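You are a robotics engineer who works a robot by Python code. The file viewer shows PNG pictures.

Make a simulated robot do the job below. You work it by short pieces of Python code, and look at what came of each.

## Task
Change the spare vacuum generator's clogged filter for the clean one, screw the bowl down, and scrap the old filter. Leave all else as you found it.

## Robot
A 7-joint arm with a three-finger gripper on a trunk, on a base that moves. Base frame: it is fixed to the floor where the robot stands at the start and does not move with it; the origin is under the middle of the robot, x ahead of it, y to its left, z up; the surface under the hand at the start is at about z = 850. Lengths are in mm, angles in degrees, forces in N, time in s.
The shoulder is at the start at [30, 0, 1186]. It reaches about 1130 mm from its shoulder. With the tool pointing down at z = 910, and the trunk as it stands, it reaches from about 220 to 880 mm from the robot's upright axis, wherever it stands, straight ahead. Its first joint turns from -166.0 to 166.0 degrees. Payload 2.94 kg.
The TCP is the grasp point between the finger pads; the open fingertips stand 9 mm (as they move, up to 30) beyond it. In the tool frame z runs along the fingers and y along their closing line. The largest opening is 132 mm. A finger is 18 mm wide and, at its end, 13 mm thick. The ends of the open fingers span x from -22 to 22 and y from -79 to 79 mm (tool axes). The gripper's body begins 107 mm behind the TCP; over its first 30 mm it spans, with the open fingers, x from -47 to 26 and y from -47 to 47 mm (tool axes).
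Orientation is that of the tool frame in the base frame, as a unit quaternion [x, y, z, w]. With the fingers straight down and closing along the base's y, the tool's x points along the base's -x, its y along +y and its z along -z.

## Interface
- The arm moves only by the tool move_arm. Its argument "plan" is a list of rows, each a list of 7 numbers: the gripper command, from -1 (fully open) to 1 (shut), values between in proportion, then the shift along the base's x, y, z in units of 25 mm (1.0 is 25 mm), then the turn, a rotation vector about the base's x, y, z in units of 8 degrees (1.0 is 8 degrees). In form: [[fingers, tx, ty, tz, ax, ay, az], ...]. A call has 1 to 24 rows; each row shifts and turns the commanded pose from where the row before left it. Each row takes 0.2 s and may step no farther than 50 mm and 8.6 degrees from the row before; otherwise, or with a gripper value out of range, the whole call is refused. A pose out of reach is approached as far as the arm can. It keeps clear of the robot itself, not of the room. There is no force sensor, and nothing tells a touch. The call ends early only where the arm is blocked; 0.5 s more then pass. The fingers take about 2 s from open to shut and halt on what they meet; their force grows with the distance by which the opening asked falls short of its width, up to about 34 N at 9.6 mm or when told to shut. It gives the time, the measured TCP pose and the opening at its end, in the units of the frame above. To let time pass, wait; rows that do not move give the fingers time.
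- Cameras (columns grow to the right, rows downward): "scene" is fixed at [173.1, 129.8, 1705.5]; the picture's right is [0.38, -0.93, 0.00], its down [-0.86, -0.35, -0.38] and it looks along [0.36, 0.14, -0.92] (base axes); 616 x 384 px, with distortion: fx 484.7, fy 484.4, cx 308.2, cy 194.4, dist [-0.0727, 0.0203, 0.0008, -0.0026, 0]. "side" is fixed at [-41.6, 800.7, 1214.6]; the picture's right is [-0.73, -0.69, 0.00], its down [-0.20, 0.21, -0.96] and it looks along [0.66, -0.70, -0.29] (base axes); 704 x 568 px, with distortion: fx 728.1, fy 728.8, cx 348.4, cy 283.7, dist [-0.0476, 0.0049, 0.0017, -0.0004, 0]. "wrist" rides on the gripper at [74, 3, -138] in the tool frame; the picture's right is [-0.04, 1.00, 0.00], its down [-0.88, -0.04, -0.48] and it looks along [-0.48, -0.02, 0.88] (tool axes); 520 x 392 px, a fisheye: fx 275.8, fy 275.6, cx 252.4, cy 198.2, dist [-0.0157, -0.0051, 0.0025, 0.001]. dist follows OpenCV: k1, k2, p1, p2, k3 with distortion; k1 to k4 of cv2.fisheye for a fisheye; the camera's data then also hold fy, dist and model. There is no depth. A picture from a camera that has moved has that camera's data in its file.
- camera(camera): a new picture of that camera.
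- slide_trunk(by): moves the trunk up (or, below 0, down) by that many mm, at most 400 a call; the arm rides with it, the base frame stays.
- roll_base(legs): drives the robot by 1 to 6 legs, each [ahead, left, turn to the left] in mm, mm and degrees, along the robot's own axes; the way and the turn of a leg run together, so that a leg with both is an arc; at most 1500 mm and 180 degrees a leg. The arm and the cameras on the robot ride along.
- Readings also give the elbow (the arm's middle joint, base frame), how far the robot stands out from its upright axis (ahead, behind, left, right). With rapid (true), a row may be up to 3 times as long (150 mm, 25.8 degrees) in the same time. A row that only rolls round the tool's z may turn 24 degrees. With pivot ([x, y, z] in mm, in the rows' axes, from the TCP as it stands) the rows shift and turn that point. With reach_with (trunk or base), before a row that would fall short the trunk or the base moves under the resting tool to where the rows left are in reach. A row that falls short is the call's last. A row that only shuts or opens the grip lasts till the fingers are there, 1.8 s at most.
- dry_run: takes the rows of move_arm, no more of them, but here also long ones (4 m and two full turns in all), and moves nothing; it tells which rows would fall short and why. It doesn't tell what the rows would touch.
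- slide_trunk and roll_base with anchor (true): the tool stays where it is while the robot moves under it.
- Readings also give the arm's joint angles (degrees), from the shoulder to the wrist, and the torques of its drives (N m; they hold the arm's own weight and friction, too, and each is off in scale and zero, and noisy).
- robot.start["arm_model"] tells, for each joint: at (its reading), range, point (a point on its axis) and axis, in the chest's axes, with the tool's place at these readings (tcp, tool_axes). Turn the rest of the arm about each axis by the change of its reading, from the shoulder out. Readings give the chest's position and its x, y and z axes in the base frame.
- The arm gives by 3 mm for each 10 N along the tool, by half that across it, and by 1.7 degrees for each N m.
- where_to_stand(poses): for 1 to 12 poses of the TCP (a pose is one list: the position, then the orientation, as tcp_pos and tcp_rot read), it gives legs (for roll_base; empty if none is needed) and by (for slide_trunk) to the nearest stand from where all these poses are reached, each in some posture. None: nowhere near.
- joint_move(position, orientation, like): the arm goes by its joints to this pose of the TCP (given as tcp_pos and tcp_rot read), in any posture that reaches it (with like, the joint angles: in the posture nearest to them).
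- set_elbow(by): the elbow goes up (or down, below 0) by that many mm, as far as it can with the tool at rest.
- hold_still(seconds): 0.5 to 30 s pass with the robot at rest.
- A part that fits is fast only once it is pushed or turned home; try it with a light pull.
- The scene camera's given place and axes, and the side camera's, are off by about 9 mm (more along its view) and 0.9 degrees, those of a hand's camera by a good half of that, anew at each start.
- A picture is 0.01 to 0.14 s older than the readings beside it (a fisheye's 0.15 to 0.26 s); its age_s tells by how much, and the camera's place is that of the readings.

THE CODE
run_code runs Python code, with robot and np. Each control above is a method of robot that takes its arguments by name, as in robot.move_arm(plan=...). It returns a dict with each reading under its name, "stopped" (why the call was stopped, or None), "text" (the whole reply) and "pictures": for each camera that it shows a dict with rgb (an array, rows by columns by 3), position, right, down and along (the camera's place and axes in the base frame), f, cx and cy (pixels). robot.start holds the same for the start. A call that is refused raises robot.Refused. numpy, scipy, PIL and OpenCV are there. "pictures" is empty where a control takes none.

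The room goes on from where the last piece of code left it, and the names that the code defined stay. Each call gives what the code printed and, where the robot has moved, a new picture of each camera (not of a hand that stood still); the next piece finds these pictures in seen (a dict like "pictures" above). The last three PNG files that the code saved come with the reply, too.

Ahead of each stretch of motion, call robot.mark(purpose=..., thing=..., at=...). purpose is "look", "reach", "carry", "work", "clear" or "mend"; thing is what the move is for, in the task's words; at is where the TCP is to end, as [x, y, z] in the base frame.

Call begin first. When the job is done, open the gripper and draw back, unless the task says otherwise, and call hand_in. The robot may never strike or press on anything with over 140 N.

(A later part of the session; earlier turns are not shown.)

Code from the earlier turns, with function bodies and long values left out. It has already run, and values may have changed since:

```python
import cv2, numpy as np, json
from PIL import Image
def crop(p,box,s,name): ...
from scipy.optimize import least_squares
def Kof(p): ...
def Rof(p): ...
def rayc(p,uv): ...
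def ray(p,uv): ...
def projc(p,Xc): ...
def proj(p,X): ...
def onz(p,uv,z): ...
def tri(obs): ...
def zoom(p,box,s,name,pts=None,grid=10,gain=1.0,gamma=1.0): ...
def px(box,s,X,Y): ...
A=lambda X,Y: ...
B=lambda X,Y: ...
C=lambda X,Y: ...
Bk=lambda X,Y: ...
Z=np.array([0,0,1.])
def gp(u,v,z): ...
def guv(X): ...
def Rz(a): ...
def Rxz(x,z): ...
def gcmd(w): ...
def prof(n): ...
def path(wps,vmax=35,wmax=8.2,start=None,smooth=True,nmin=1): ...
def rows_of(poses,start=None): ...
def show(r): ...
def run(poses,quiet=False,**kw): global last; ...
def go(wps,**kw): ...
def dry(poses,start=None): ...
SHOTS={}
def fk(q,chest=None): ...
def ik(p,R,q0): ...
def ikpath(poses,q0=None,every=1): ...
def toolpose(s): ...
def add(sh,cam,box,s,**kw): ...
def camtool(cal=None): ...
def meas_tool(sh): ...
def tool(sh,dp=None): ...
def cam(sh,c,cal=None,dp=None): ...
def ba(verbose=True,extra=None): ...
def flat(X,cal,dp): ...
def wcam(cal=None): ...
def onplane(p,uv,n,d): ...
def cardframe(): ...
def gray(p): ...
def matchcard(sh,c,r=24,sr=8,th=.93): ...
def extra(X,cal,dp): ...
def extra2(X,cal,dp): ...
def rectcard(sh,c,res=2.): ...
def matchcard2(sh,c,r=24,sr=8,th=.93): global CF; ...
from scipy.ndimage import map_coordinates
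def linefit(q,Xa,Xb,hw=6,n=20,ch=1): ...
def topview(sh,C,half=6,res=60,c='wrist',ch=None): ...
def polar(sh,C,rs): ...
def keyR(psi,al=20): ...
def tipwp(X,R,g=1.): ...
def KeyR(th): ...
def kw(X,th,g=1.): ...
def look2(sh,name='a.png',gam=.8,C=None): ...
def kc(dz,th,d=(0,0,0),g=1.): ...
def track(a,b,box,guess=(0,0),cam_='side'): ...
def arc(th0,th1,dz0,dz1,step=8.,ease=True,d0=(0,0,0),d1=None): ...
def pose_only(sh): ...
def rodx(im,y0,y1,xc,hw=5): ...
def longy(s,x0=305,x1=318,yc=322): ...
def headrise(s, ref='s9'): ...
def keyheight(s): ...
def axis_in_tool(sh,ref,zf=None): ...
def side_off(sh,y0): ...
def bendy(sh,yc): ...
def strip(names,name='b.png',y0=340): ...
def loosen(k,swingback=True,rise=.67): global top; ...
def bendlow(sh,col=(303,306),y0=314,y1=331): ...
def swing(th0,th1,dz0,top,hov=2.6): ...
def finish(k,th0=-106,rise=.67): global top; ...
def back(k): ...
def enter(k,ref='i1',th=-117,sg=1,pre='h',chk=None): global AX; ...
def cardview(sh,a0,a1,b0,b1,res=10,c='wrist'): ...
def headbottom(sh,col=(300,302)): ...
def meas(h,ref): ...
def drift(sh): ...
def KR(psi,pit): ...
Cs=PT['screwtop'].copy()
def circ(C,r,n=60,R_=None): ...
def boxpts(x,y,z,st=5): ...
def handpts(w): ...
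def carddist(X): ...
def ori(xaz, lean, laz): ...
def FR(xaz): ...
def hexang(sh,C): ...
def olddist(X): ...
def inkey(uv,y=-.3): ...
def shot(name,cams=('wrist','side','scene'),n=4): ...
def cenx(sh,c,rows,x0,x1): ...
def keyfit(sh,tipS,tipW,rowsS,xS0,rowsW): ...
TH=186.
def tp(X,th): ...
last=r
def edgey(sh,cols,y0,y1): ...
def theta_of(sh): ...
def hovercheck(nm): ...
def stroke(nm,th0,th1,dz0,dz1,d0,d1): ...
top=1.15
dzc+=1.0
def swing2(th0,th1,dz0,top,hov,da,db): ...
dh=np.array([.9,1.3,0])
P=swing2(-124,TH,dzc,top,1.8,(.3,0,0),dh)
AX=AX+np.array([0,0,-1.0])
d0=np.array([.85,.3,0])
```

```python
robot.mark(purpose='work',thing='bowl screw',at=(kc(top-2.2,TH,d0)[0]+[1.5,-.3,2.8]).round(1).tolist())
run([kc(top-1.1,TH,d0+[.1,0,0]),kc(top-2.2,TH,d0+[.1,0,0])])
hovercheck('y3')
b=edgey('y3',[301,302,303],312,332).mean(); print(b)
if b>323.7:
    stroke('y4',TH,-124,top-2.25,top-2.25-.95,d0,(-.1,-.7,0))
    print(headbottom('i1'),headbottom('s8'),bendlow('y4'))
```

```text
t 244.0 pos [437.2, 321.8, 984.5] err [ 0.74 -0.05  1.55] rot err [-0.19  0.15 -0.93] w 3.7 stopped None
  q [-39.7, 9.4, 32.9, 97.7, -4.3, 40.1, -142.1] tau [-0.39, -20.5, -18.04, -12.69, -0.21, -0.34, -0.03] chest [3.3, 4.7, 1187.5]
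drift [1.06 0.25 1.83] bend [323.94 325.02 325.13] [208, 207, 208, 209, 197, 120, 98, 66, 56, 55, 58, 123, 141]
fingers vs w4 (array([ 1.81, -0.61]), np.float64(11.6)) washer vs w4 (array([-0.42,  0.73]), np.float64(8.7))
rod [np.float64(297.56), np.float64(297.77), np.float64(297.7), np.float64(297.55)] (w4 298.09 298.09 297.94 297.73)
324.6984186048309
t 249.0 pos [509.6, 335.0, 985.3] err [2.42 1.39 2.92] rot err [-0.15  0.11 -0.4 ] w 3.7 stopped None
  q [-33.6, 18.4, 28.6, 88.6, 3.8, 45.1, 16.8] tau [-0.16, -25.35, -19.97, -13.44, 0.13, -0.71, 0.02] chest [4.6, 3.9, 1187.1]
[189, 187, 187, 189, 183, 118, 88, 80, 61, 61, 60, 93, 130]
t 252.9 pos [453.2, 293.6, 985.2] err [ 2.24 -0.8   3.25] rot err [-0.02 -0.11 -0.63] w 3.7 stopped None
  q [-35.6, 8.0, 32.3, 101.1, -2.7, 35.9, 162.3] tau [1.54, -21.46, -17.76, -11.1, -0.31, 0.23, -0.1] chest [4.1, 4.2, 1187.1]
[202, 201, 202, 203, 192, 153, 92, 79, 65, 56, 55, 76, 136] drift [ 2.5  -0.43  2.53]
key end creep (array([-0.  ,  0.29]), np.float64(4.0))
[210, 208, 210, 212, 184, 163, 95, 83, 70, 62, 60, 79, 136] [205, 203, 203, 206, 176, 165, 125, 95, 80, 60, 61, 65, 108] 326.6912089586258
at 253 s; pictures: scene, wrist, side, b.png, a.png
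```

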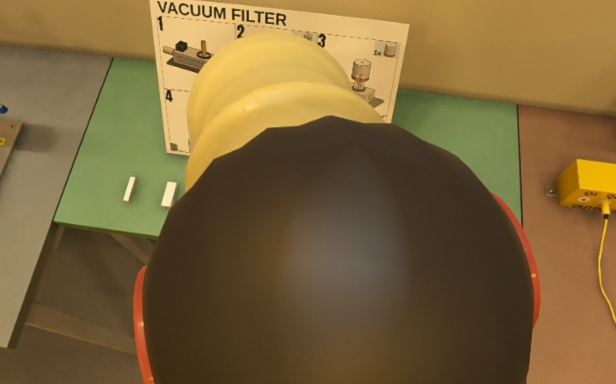

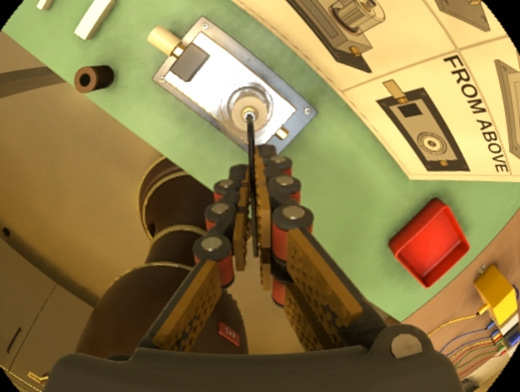

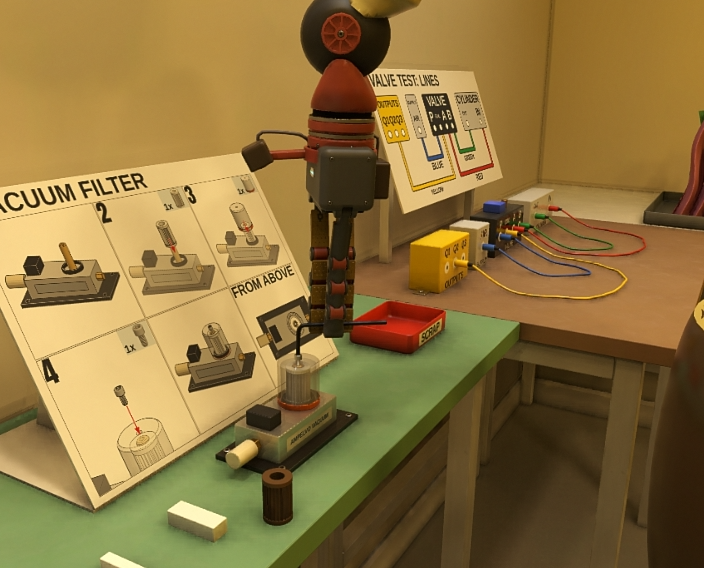

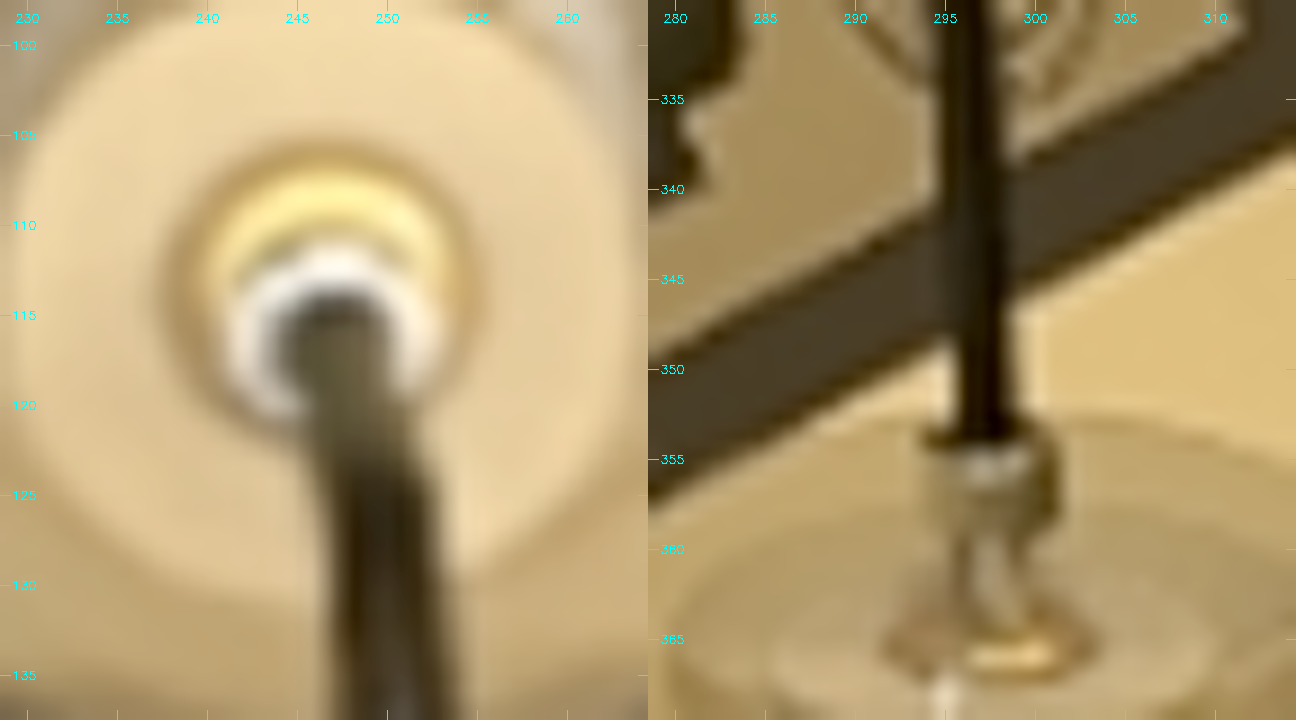

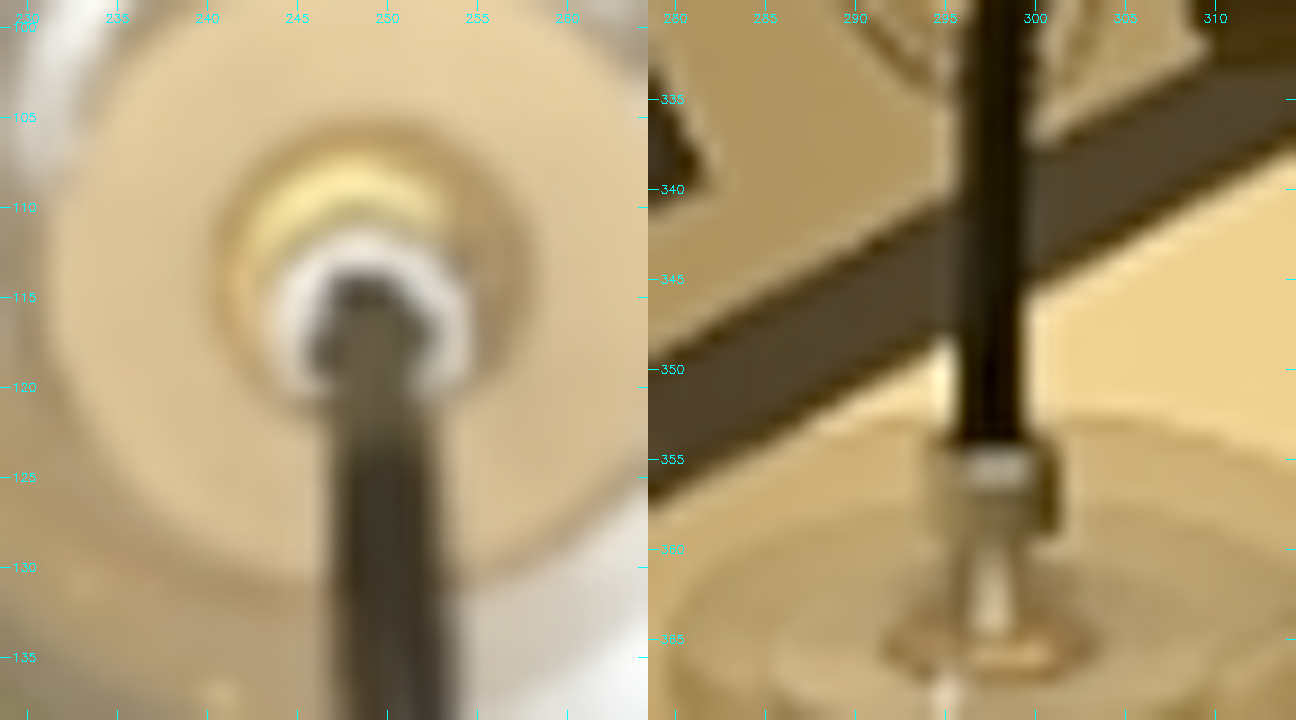

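```python
dzc=top-2.25-.95; top=.5
dh=np.array([.3,.4,0])
P=swing2(-124,TH,dzc,top,2.0,(-.1,-.7,0),dh)
robot.mark(purpose='reach',thing='bowl screw',at=(P[-1][0]+[2,-.3,2.6]).round(1).tolist())
run(P,rapid=True)
hovercheck('z1')
```

```text
t 257.9 pos [436.9, 322.4, 989.6] err [1.09 0.45 3.1 ] rot err [-0.09  0.16 -0.47] w 3.7 stopped None
  q [-39.7, 9.3, 32.2, 98.3, -4.3, 40.3, -142.5] tau [-0.17, -20.7, -17.82, -11.16, -0.36, 0.13, -0.13] chest [3.7, 3.8, 1187.2]
drift [ 1.22 -0.24  2.91] bend [320.44 320.45 320.97] [201, 200, 200, 201, 187, 160, 108, 76, 58, 54, 52, 73, 135]
fingers vs w4 (array([-0.46, -0.28]), np.float64(4.0)) washer vs w4 (array([0.03, 0.45]), np.float64(3.0))
rod [np.float64(297.68), np.float64(297.91), np.float64(297.86), np.float64(297.72)] (w4 298.09 298.09 297.94 297.73)
at 258 s; pictures: scene, wrist, side, a.png
```

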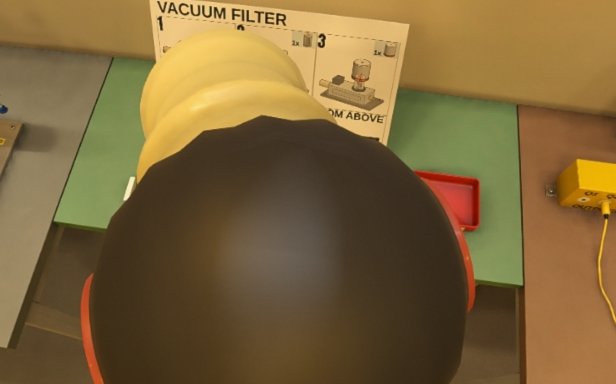

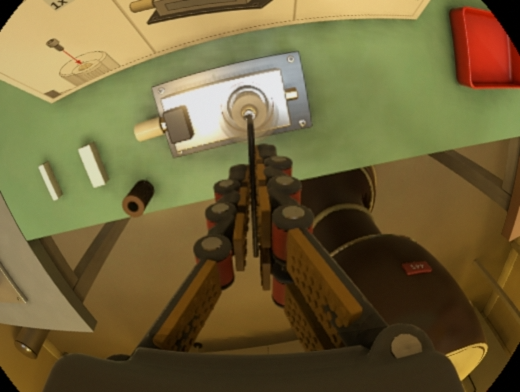

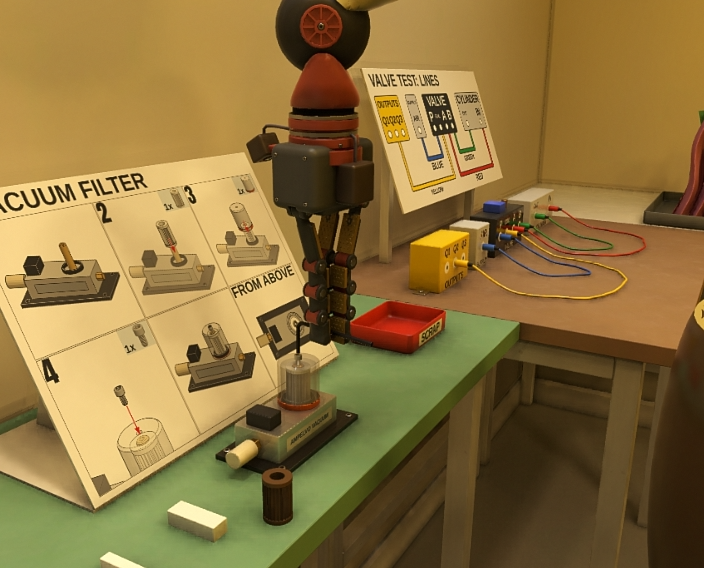

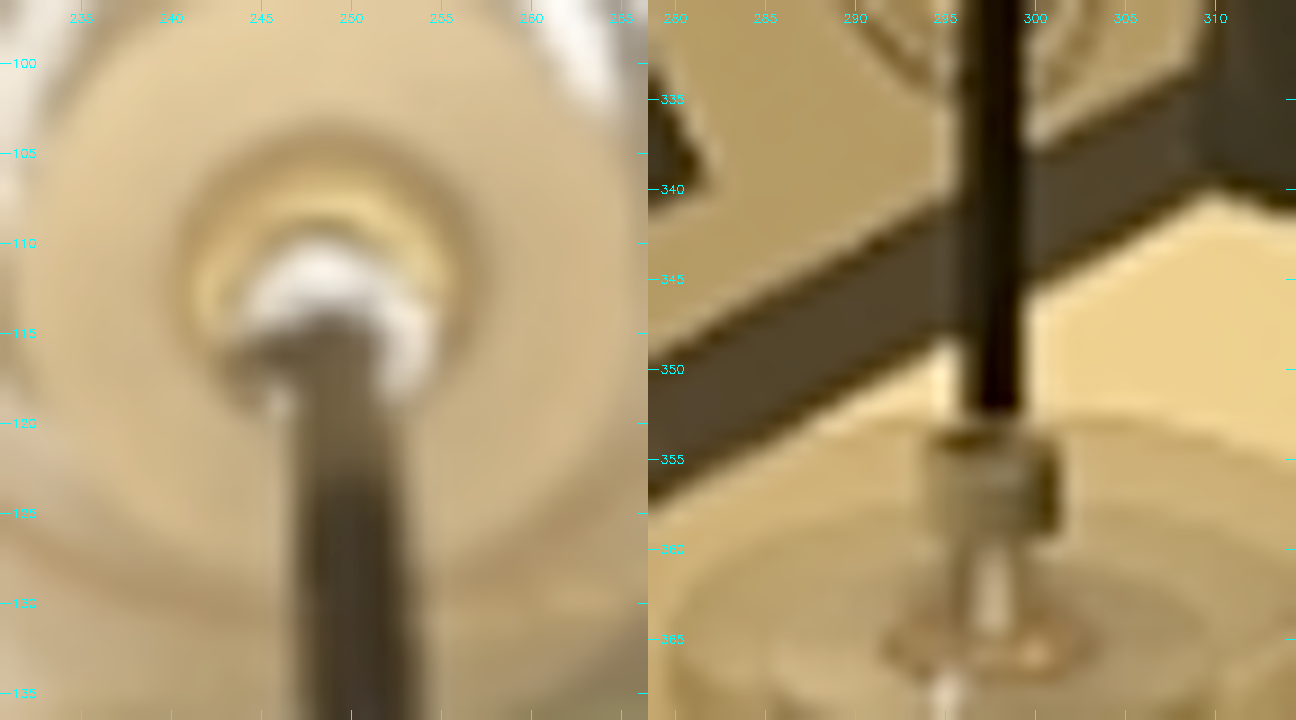

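```python
d0=dh+[.1,0,0]
robot.mark(purpose='work',thing='bowl screw',at=(kc(top-3.1,TH,d0)[0]+[1.3,-.3,2.6]).round(1).tolist())
run([kc(top+.4,TH,d0),kc(top-1.0,TH,d0),kc(top-2.2,TH,d0),kc(top-3.1,TH,d0)])
hovercheck('z2')
b=edgey('z2',[301,302,303],312,332).mean(); print(b)
if b>324.4:
    P=arc(TH,-35,top-3.1,top-3.1-.55,step=8.3,d0=d0,d1=(0,-.6,0)); print(len(P))
    robot.mark(purpose='work',thing='bowl screw',at=(P[-1][0]+[1.6,-.4,2.6]).round(1).tolist())
    run(P[:12],quiet=True); run(P[12:]+[P[-1]])
    shot('z3',cams=('wrist','side'),n=6); print(headbottom('z3'),headbottom('s8'),drift('z3')[0]); look2('z3',C=Cs)
    zoom(SHOTS['z3']['wrist'],(205,90,305,270),5,'c.png',grid=10,gamma=.75)
```

```text
t 259.0 pos [438.2, 322.6, 983.8] err [2.29 0.65 2.4 ] rot err [-0.19 -0.08 -0.7 ] w 3.7 stopped None
  q [-39.9, 9.5, 32.5, 98.2, -4.6, 39.6, -141.8] tau [-0.92, -19.52, -17.27, -9.89, 0.18, 0.42, -0.12] chest [3.8, 3.7, 1187.2]
drift [2.32 0.99 3.11] bend [324.86 325.65 325.49] [209, 208, 208, 209, 200, 161, 106, 78, 56, 53, 50, 72, 136]
fingers vs w4 (array([0.42, 0.21]), np.float64(11.2)) washer vs w4 (array([0.15, 1.11]), np.float64(8.2))
rod [np.float64(297.58), np.float64(297.79), np.float64(297.73), np.float64(297.57)] (w4 298.09 298.09 297.94 297.73)
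325.3364616235097
29
t 265.7 pos [502.4, 302.7, 983.8] err [ 1.21 -0.59  2.95] rot err [-0.25 -0.36 -0.98] w 3.7 stopped None
  q [-31.8, 14.5, 29.5, 94.2, 3.0, 39.9, 65.5] tau [-1.61, -22.01, -18.94, -11.78, 0.71, -0.04, -0.11] chest [4.8, 3.8, 1186.9]
[190, 189, 189, 191, 182, 154, 89, 82, 78, 60, 60, 65, 101] [205, 203, 203, 206, 176, 165, 125, 95, 80, 60, 61, 65, 108] [ 1.66 -0.99  3.05]
at 266 s; pictures: scene, wrist, side, a.png, c.png
```

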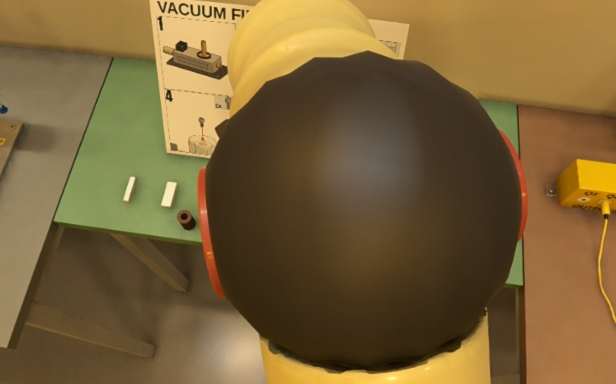

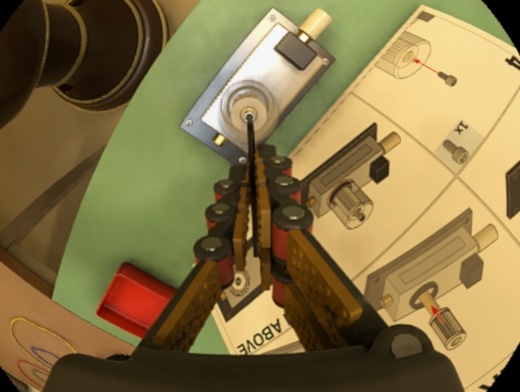

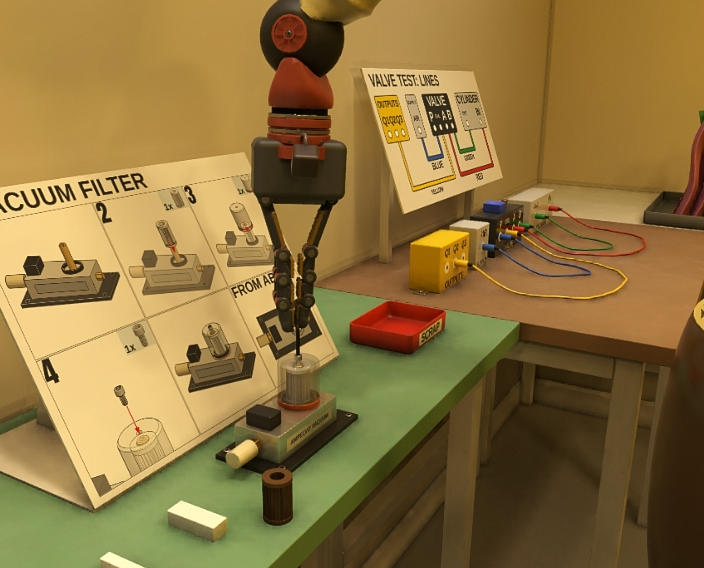

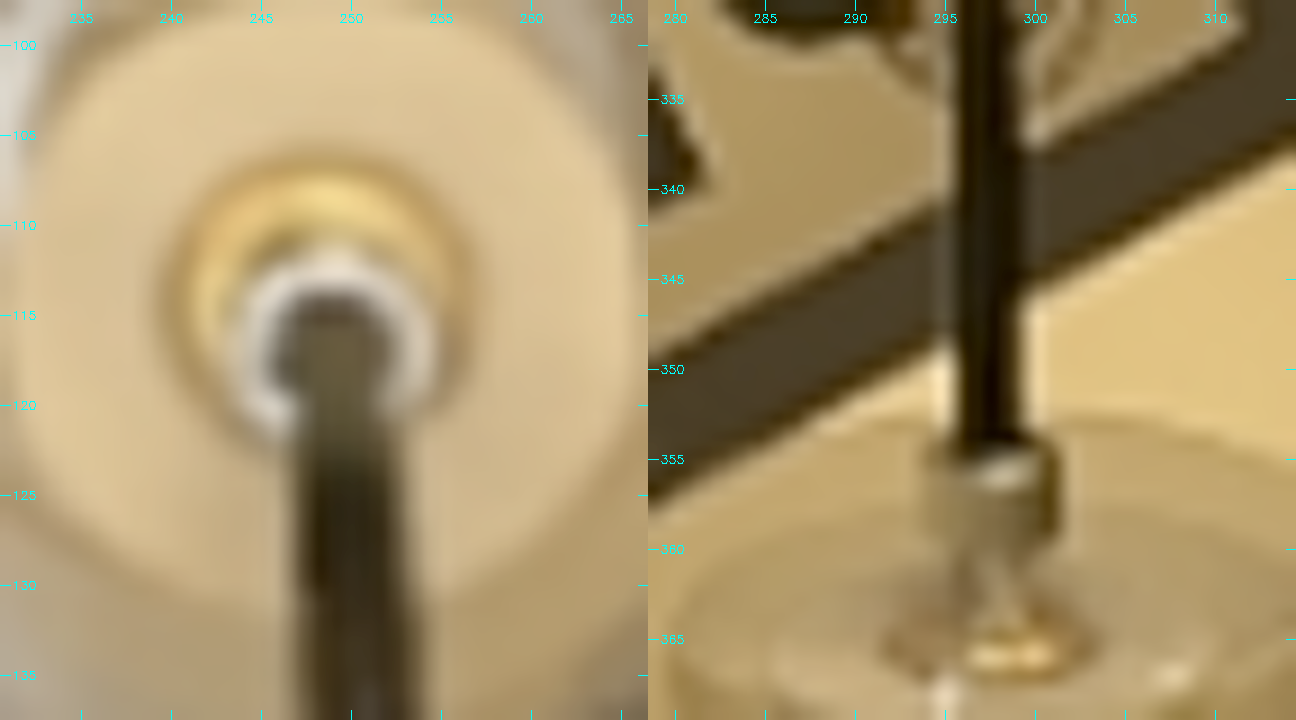

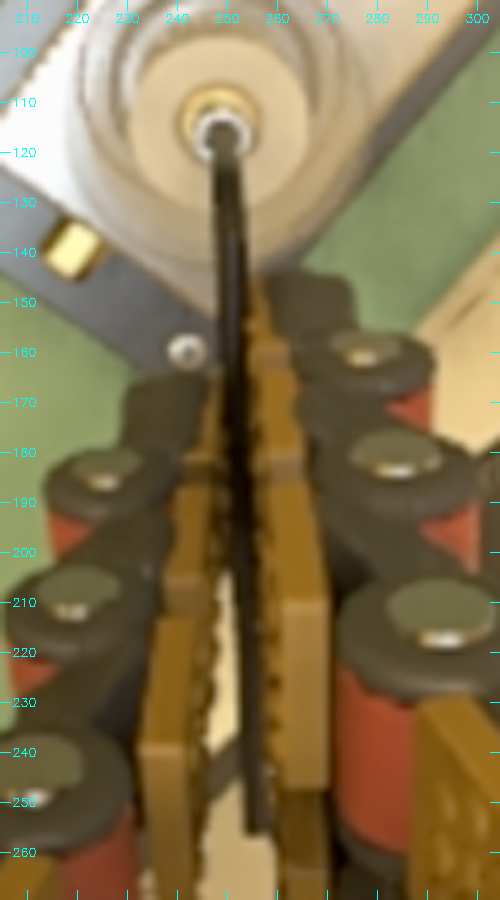

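```python
dzc=top-3.1-.55; dl=np.array([0,-.4,0]); thc=-35.
def feel(nm):
    shot(nm,cams=('wrist','side'),n=4)
    e=track('z3',nm,(250,245,259,260),(0,0),'wrist')[0]; b=track('z3',nm,(246,122,255,142),(0,0),'wrist')[0]
    f1=track('z3',nm,(266,150,292,190),(0,0),'wrist')[0]; f2=track('z3',nm,(214,180,244,215),(0,0),'wrist')[0]
    rz=drift(nm)[1].as_rotvec(degrees=True)[2]; tau=last['joint torques']
    print(nm,'th',thc,'end',e,'bend',b,'fing',f1,f2,'rz',round(rz,2),'tau',tau[4:],'w',last['grip_width'],headbottom(nm)[-6:])
    return abs(tau[6]+.08)>.25 or abs(e[0])>.7 or abs(b[0])>.9 or rz>-.1
robot.mark(purpose='work',thing='bowl screw',at=(kc(dzc,-64,dl)[0]+[1.6,-.8,3]).round(1).tolist())
for i,tt in enumerate([[-43,-51],[-58],[-64]]):
    r=run([kc(dzc-.003*(-35-t),t,dl) for t in tt],quiet=True); thc=tt[-1]
    if feel('zf%d'%i) or r['stopped']: break
look2('zf%d'%i,C=Cs)
zoom(SHOTS['zf%d'%i]['wrist'],(205,90,305,270),5,'c.png',grid=10,gamma=.75)
```

```text
zf0 th -51 end [0.   0.02] bend [-0.    0.31] fing [ 0.01 -0.04] [-0.05 -0.01] rz -1.03 tau [0.29, -0.01, 0.01] w 3.7 [68, 68, 60, 60, 64, 101]
zf1 th -58 end [-0.   0.1] bend [0.01 0.09] fing [ 0.02 -0.02] [-0.01  0.07] rz -0.94 tau [0.52, -0.07, -0.05] w 3.7 [75, 74, 63, 63, 66, 102]
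zf2 th -64 end [0.   0.02] bend [ 0.   -0.09] fing [-0.   -0.07] [0.   0.04] rz -0.94 tau [0.25, -0.84, 0.03] w 3.7 [72, 69, 60, 59, 64, 102]
at 268 s; pictures: scene, wrist, side, a.png, c.png
```

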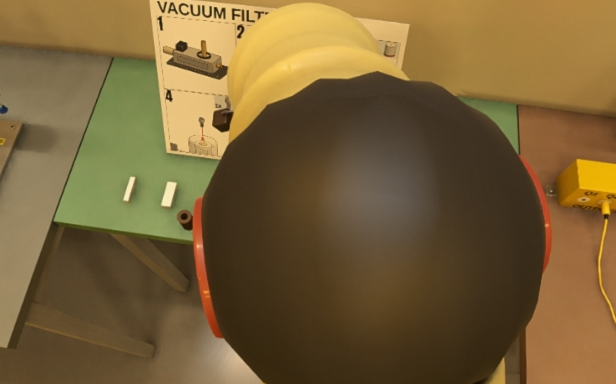

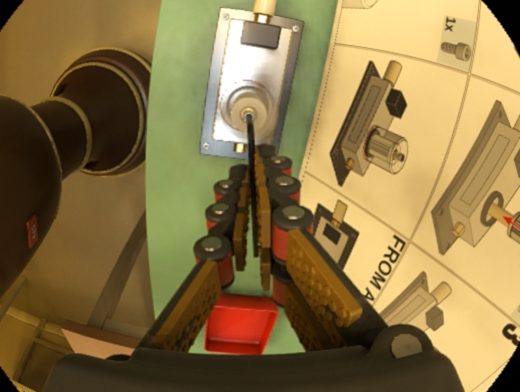

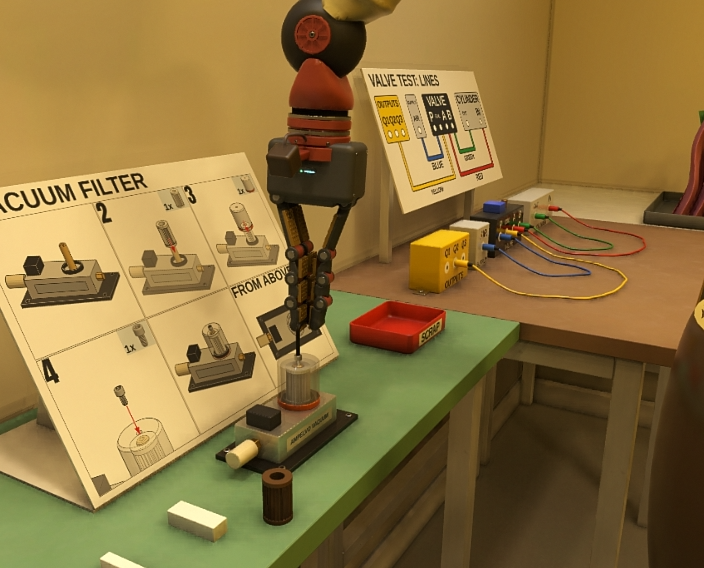

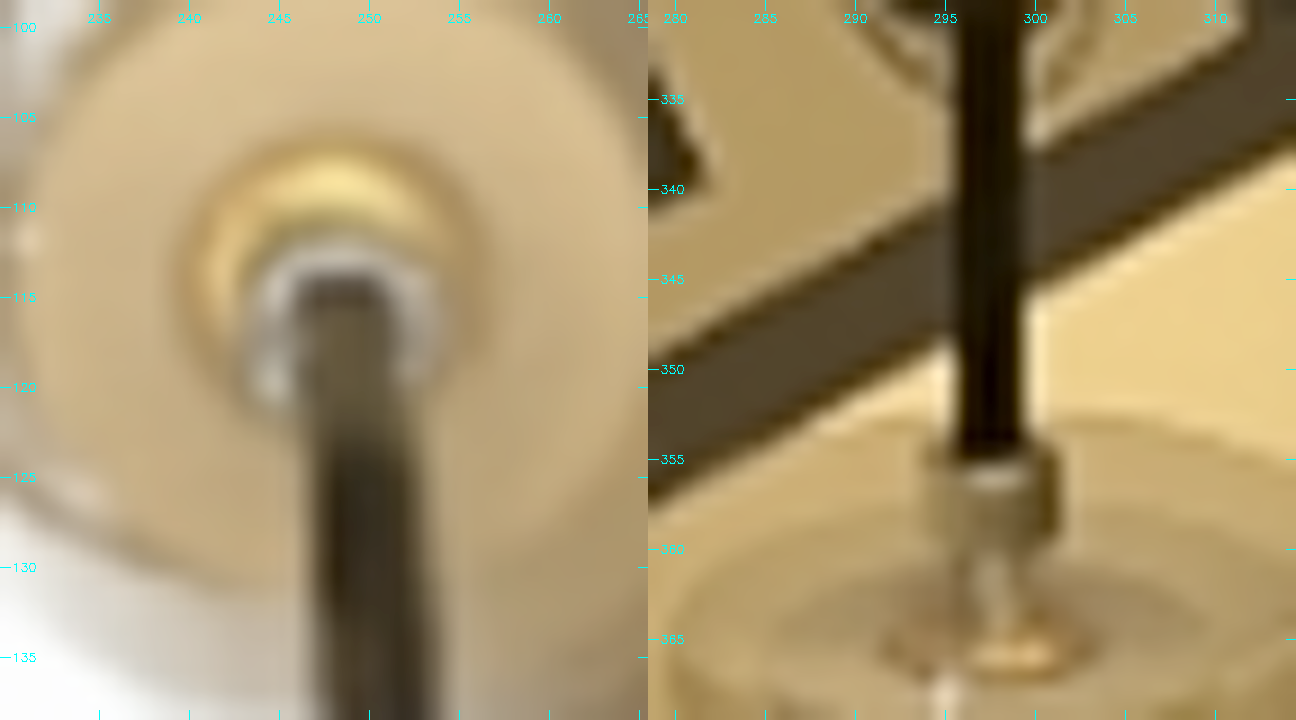

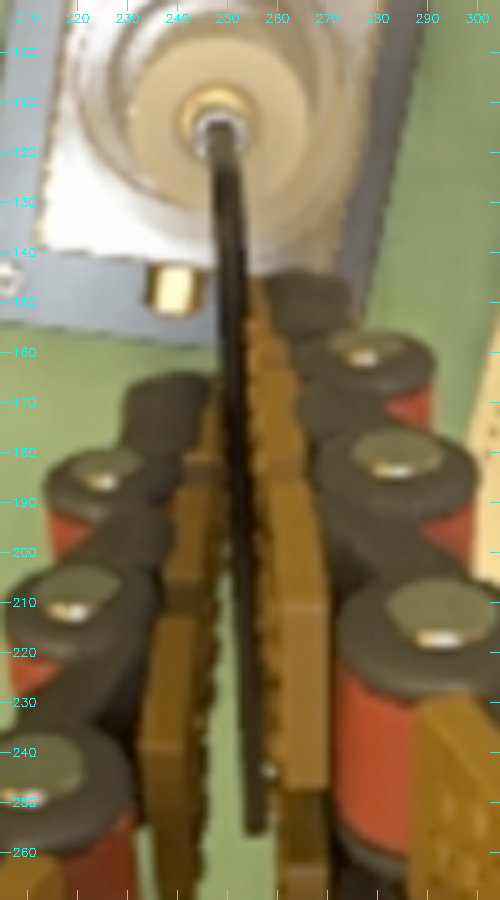

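```python
def track(a,b,box,guess=(0,0),cam_='side'):
    A_=gray(SHOTS[a][cam_]).astype(np.float64);B_=gray(SHOTS[b][cam_]).astype(np.float64); x0,y0,x1,y1=box
    yy,xx=np.mgrid[y0:y1,x0:x1]; T=A_[y0:y1,x0:x1]; from scipy.ndimage import spline_filter
    Bs=spline_filter(B_,3)
    def f(d):
        I=map_coordinates(Bs,[yy+d[1],xx+d[0]],order=3,prefilter=False); return (d[2]*I+d[3]-T).ravel()
    best=min((np.abs((lambda e:e-np.median(e))(f([guess[0]+i,guess[1]+j,1,0]))).mean(),i,j) for i in np.arange(-2,2.1,.5) for j in np.arange(-2,2.1,.5))
    r=least_squares(f,[guess[0]+best[1]+.01,guess[1]+best[2]+.01,1,0.1],loss='soft_l1',f_scale=6,jac='3-point',x_scale=[1,1,.05,5])
    return r.x[:2],np.sqrt(np.mean(r.fun**2)).round(1)
for nm in ('y4','z2','zf0','zf1','zf2'):
    print(nm,track('z3',nm,(250,235,259,260),(0,0),'wrist'),track('z3',nm,(246,124,255,142),(0,0),'wrist'),track('z3',nm,(266,155,290,190),(0,0),'wrist'))
def hb(sh):
    g=gray(SHOTS[sh]['side']).astype(float); k=g[345:349,302:306].mean()*0+g[347:351,304:310].mean()
    return (g[356:363,299:302]/k*200).mean(1).round(0), (g[356:363,294:296]/k*200).mean(1).round(0)
ks=list(SHOTS); print(ks[:16])
for k in ks[:14]+['h1','i1','y4','z1','z2','z3','zf0','zf1','zf2']:
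    if 'side' in SHOTS[k]: print(k,*hb(k))
```

```text
y4 (array([0.6, 0.2]), np.float64(31.2)) (array([-0.06, -0.07]), np.float64(7.8)) (array([ 0.16, -0.34]), np.float64(10.1))
z2 (array([0.01, 0.04]), np.float64(30.3)) (array([0.13, 0.08]), np.float64(7.1)) (array([-0.11, -0.57]), np.float64(13.3))
zf0 (array([0.17, 0.02]), np.float64(28.2)) (array([-0.02,  0.36]), np.float64(4.5)) (array([-0.04, -0.02]), np.float64(4.6))
zf1 (array([0.07, 0.13]), np.float64(30.2)) (array([-0.  , -0.16]), np.float64(8.7)) (array([-0.04, -0.02]), np.float64(4.2))
zf2 (array([0.23, 0.1 ]), np.float64(29.4)) (array([-0.  , -0.32]), np.float64(13.3)) (array([-0.04, -0.05]), np.float64(4.4))
['s0', 's1', 's2', 's3', 's4', 's5', 's6', 's7', 's8', 's9', 's10', 's11', 's12', 's13', 'h1', 'i1']
s0 [114.  74.  68.  72. 100. 107.  99.] [128. 123. 123. 124. 130. 117.  96.]
s1 [101.  68.  63.  67.  97. 106.  95.] [120. 116. 114. 115. 126. 114.  90.]
s2 [ 96.  69.  67.  69.  97. 106.  95.] [109. 103. 102. 106. 122. 115.  91.]
s3 [119.  77.  72.  74. 101. 110.  99.] [125. 120. 119. 121. 131. 118.  95.]
s4 [121.  79.  74.  76. 103. 110. 101.] [126. 121. 121. 122. 131. 119.  95.]
s5 [120.  77.  72.  75. 103. 111. 100.] [126. 120. 119. 121. 131. 118.  96.]
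s6 [120.  77.  72.  75. 102. 111. 100.] [125. 120. 119. 120. 131. 119.  95.]
s7 [122.  81.  76.  79. 105. 114. 106.] [128. 121. 121. 122. 133. 122. 100.]
s8 [100.  68.  64.  66.  96. 105.  94.] [120. 115. 115. 116. 126. 113.  90.]
s9 [ 97.  77.  73.  76. 101. 105.  91.] [118. 116. 114. 116. 127. 114.  90.]
s10 [ 91.  70.  67.  70.  99. 105.  93.] [123. 122. 120. 121. 129. 114.  90.]
s11 [ 95.  69.  70.  74. 110. 120. 109.] [123. 123. 122. 124. 137. 125.  99.]
s12 [ 77.  64.  63.  72. 112. 108.  98.] [117. 115. 114. 117. 131. 112.  89.]
s13 [ 78.  65.  64.  76. 121. 109.  95.] [128. 125. 124. 128. 135. 112.  90.]
h1 [ 87.  67.  66.  78. 119. 104.  95.] [129. 126. 125. 128. 134. 112.  88.]
i1 [ 85.  67.  66.  77. 118. 104.  90.] [129. 125. 125. 128. 133. 110.  88.]
y4 [ 84.  61.  61.  73. 115. 103.  99.] [127. 124. 122. 126. 137. 123. 115.]
z1 [ 70.  60.  58.  72. 118. 109. 105.] [125. 122. 120. 124. 137. 122. 112.]
z2 [ 67.  57.  55.  69. 119. 109. 105.] [122. 120. 119. 123. 137. 123. 113.]
z3 [108.  72.  70.  74. 101. 118. 119.] [129. 129. 127. 129. 140. 128. 115.]
zf0 [ 90.  70.  68.  70.  98. 113. 111.] [124. 124. 121. 123. 134. 125. 113.]
zf1 [ 95.  72.  69.  72.  97. 112. 112.] [128. 128. 126. 127. 136. 120. 109.]
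zf2 [ 87.  67.  64.  67.  93. 108. 104.] [122. 120. 119. 119. 129. 117. 105.]
at 268 s; pictures: none, as the robot has not moved
```

```python
print([(k,theta_of(k),SHOTS[k]['last']['joint torques'][6],round(drift(k)[1].as_rotvec(degrees=True)[2],2)) for k in ('s8','s9','s10','s11','s12','s13')])
def zz(k,box=(238,106,260,128)): 
    im=SHOTS[k]['wrist']['f32'][box[1]:box[3],box[0]:box[2]]
    c=cv2.resize(im,None,fx=16,fy=16,interpolation=cv2.INTER_LANCZOS4); c=np.clip(c,0,255).astype(np.uint8).copy(); cv2.putText(c,'%s %s'%(k,theta_of(k)),(5,20),0,.6,(255,0,0),2); return c
Image.fromarray(np.vstack([np.hstack([zz(k) for k in ('z3','zf0','zf1','zf2')]),np.hstack([zz(k) for k in ('z2','y4m','y4','x4')]),np.hstack([zz(k,(238,100,260,122)) for k in ('s9','s10','s11','s12')])])).save('a.png')
```

```text
[('s8', -107.0, -0.02, np.float64(0.37)), ('s9', -106.0, -0.16, np.float64(-0.32)), ('s10', -86.0, -0.29, np.float64(-0.35)), ('s11', -16.0, -0.02, np.float64(-1.15)), ('s12', 90.0, -0.1, np.float64(-1.11)), ('s13', -164.0, -0.03, np.float64(-0.13))]
at 268 s; pictures: a.png
```

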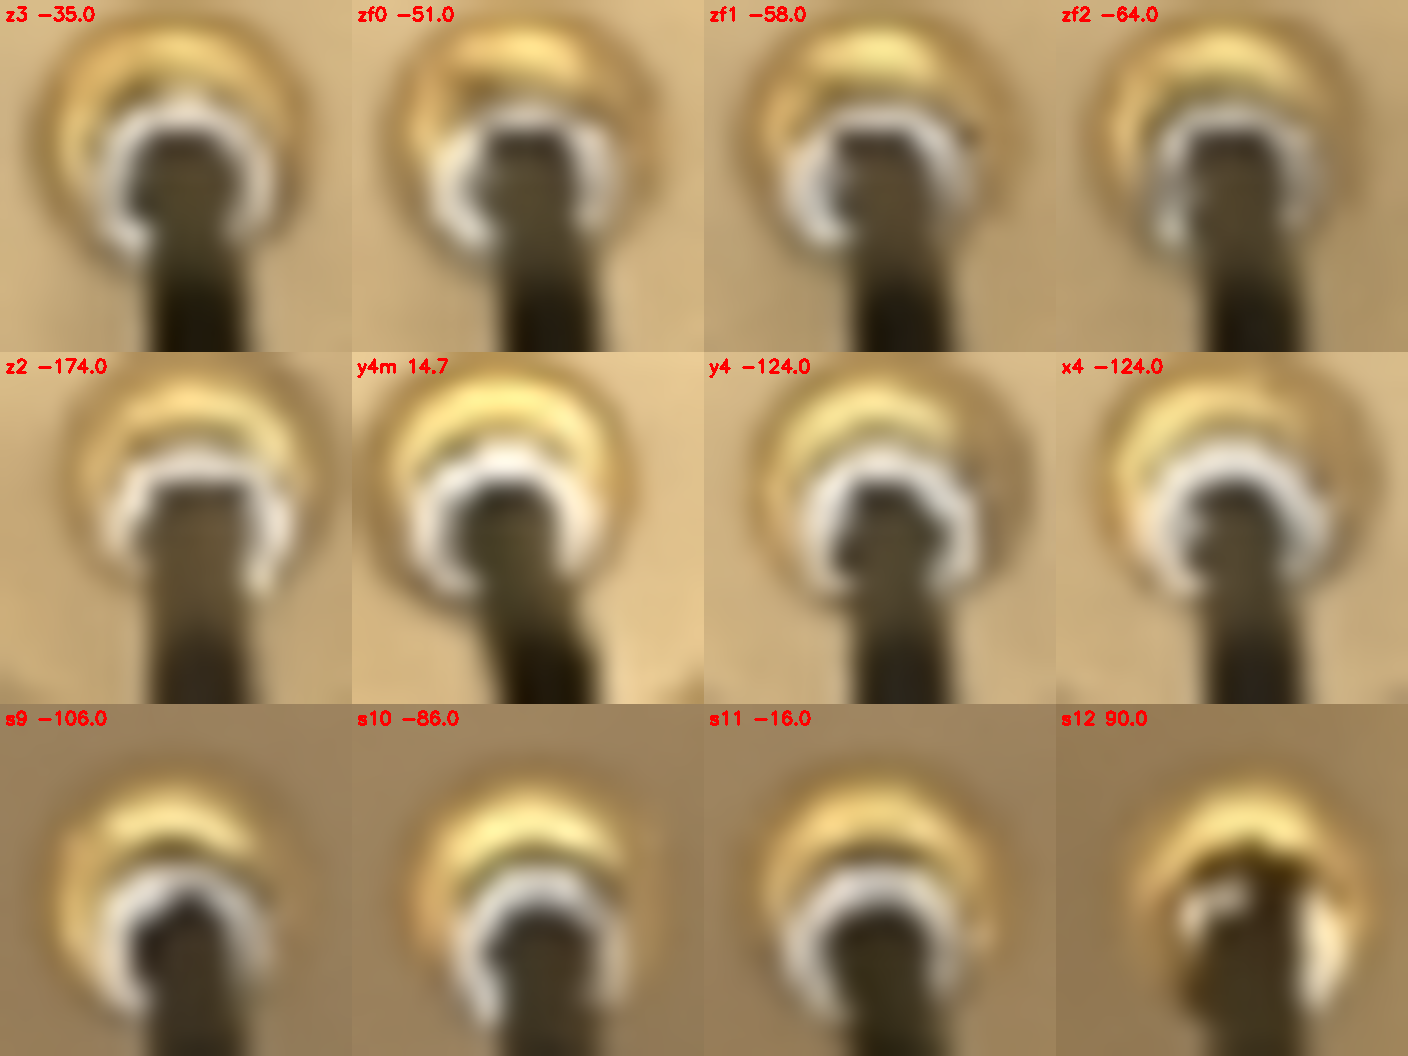

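```python
def feel(nm):
    shot(nm,cams=('wrist','side'),n=4)
    b=track('z3',nm,(246,124,255,142),(0,0),'wrist')[0]
    f1=track('z3',nm,(266,155,290,190),(0,0),'wrist')[0]; f2=track('z3',nm,(218,180,240,215),(0,0),'wrist')[0]
    g=gray(SHOTS[nm]['wrist']).astype(float); 
    try: e=rodx(g,250,254,255,4)[0]
    except Exception: e=np.nan
    rz=drift(nm)[1].as_rotvec(degrees=True)[2]; tau=last['joint torques']
    print(nm,'th',thc,'end',round(e,2),'bend',b,'fing',f1,f2,'rz',round(rz,2),'tau',tau[4:],'w',last['grip_width'],hb(nm)[0][2:6])
    return abs(tau[6]+.08)>.3 or abs(b[0])>.8 or abs(f1[0])>.6 or abs(f2[0])>.6 or rz>-.2
robot.mark(purpose='work',thing='bowl screw',at=(kc(dzc,-120,dl)[0]+[1.6,-.8,3]).round(1).tolist())
for i,t in enumerate([-72,-80,-88,-96,-104,-112,-120]):
    dl=np.array([-.2,-.6,0])
    r=run([kc(dzc-.003*(-35-t),t,dl)],quiet=True); thc=t
    if feel('zg%d'%i) or r['stopped']: break
look2('zg%d'%i,C=Cs)
zoom(SHOTS['zg%d'%i]['wrist'],(205,90,305,270),5,'c.png',grid=10,gamma=.75)
```

```text
zg0 th -72 end 255.42 bend [ 0.09 -1.14] fing [-0.13 -0.05] [-0.07  0.03] rz -0.67 tau [0.41, -0.1, -0.19] w 3.7 [ 67.  69.  93. 106.]
zg1 th -80 end 255.45 bend [ 0.14 -1.76] fing [ 0.05 -0.15] [-0.05  0.01] rz -0.85 tau [0.1, -0.23, -0.07] w 3.7 [ 67.  69.  96. 108.]
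zg2 th -88 end 255.51 bend [ 0.22 -0.9 ] fing [ 0.29 -0.29] [-0.06  0.04] rz -0.82 tau [0.28, -0.19, -0.15] w 3.7 [ 67.  70.  96. 107.]
zg3 th -96 end 255.46 bend [-0.05 -1.98] fing [ 0.23 -0.35] [-0.03  0.02] rz -0.5 tau [-0.37, -0.11, 0.16] w 3.7 [ 66.  69.  95. 107.]
zg4 th -104 end 255.51 bend [-0.1  -0.25] fing [ 0.06 -0.33] [0.01 0.04] rz -0.78 tau [0.15, 0.09, 0.07] w 3.7 [ 75.  78.  99. 108.]
zg5 th -112 end 255.64 bend [-0.26 -0.6 ] fing [ 0.13 -0.3 ] [0.02 0.  ] rz -0.86 tau [0.02, -0.28, 0.06] w 3.7 [ 74.  76.  99. 109.]
zg6 th -120 end 255.67 bend [-0.22 -0.32] fing [ 0.26 -0.32] [-0.03 -0.05] rz -0.9 tau [0.37, 0.11, -0.16] w 3.7 [ 76.  78. 100. 108.]
at 272 s; pictures: scene, wrist, side, a.png, c.png
```

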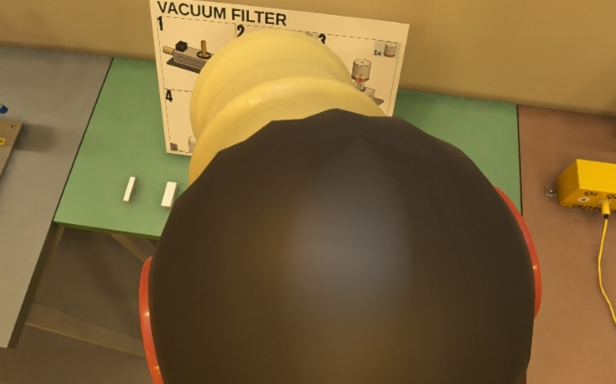

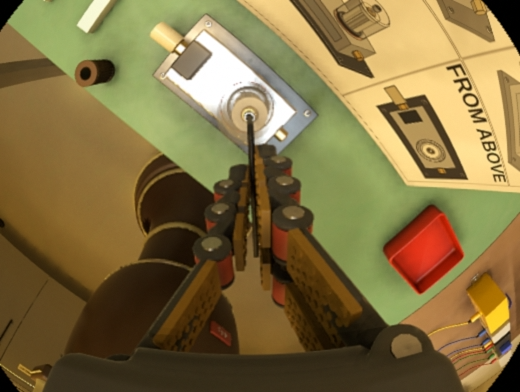

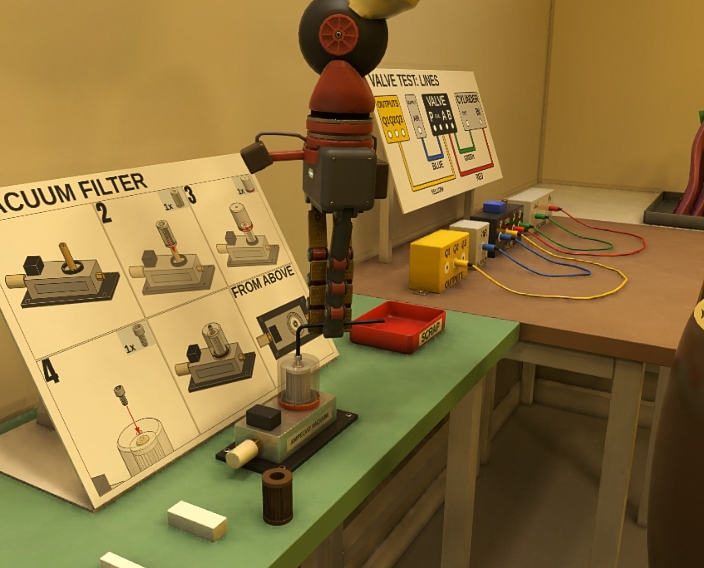

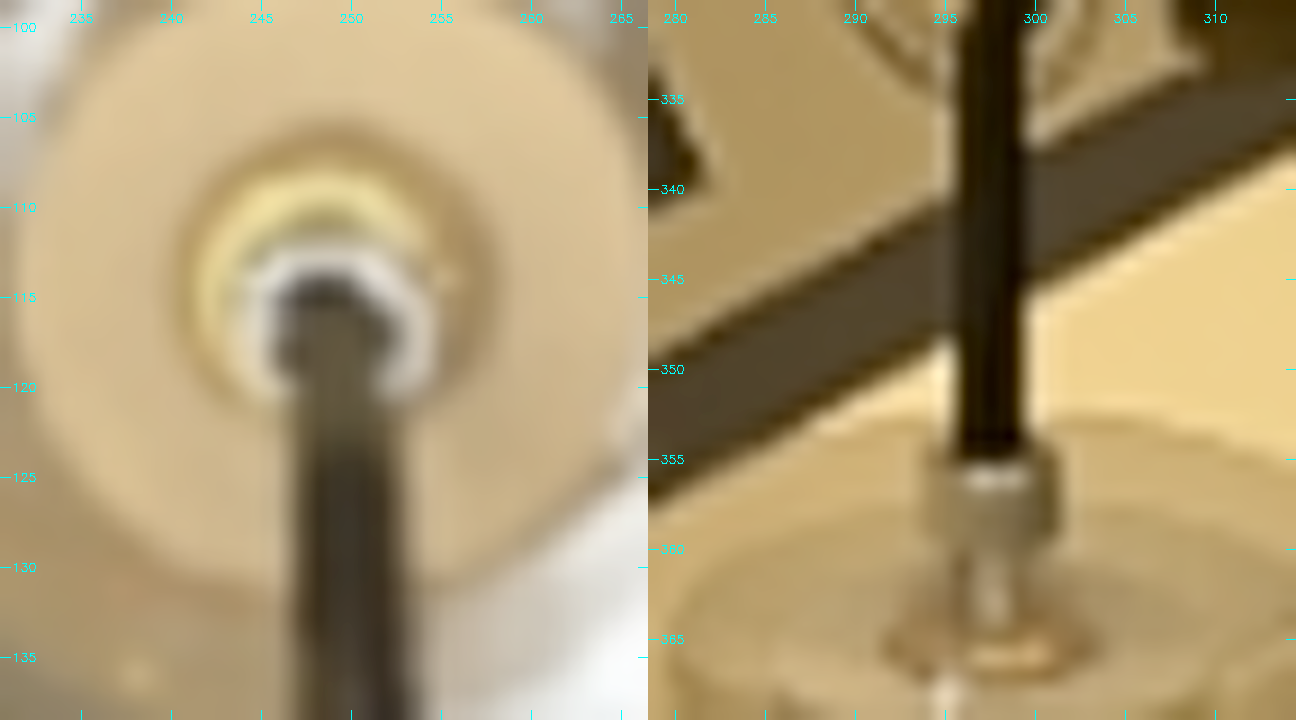

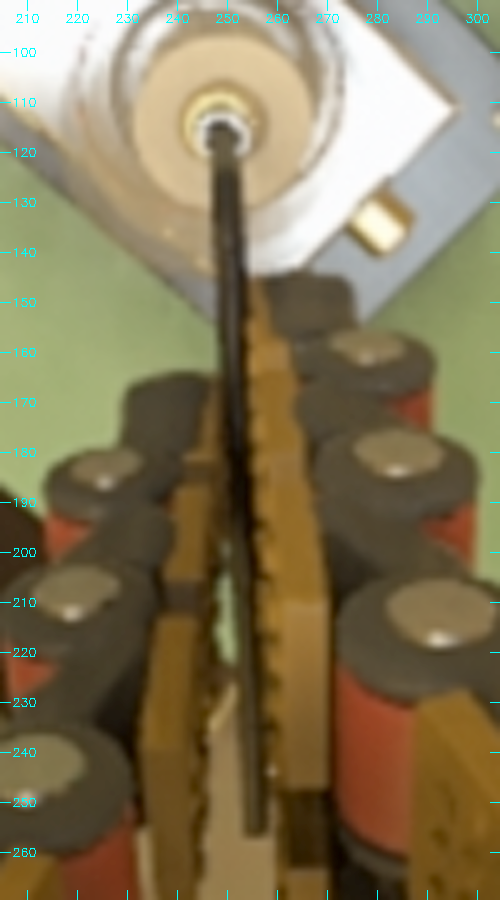

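```python
print(last["joints allow a turn about the tool's z of"],last['joint angles'])
t=-129
robot.mark(purpose='work',thing='bowl screw',at=(kc(dzc-.3,t,dl)[0]+[1.6,-.8,3]).round(1).tolist())
r=run([kc(dzc-.28,-125,dl),kc(dzc-.3,t,dl),kc(dzc-.3,t,dl)]); thc=t
feel('zh'); look2('zh',C=Cs)
zoom(SHOTS['zh']['wrist'],(205,90,305,270),5,'c.png',grid=10,gamma=.75)
print(last["joints allow a turn about the tool's z of"],bendlow('zh'))
```

```text
[10.0, -330.0] [-35.5, 8.7, 31.6, 101.1, -2.8, 36.2, 158.7]
t 273.2 pos [450.1, 297.3, 984.5] err [1.77 0.89 3.95] rot err [ 0.    0.09 -0.66] w 3.7 stopped None
  q [-36.1, 8.5, 31.8, 101.3, -2.9, 36.2, 168.1] tau [0.11, -20.06, -17.37, -10.41, 0.26, 0.6, 0.1] chest [4.3, 5.6, 1187.0]
zh th -129 end 255.7 bend [-0.2  -0.35] fing [ 0.21 -0.38] [ 0.03 -0.18] rz -0.67 tau [0.26, 0.6, 0.1] w 3.7 [ 73.  76.  98. 107.]
[0.0, -340.0] 328.32531040906906
at 273 s; pictures: scene, wrist, side, a.png, c.png
```

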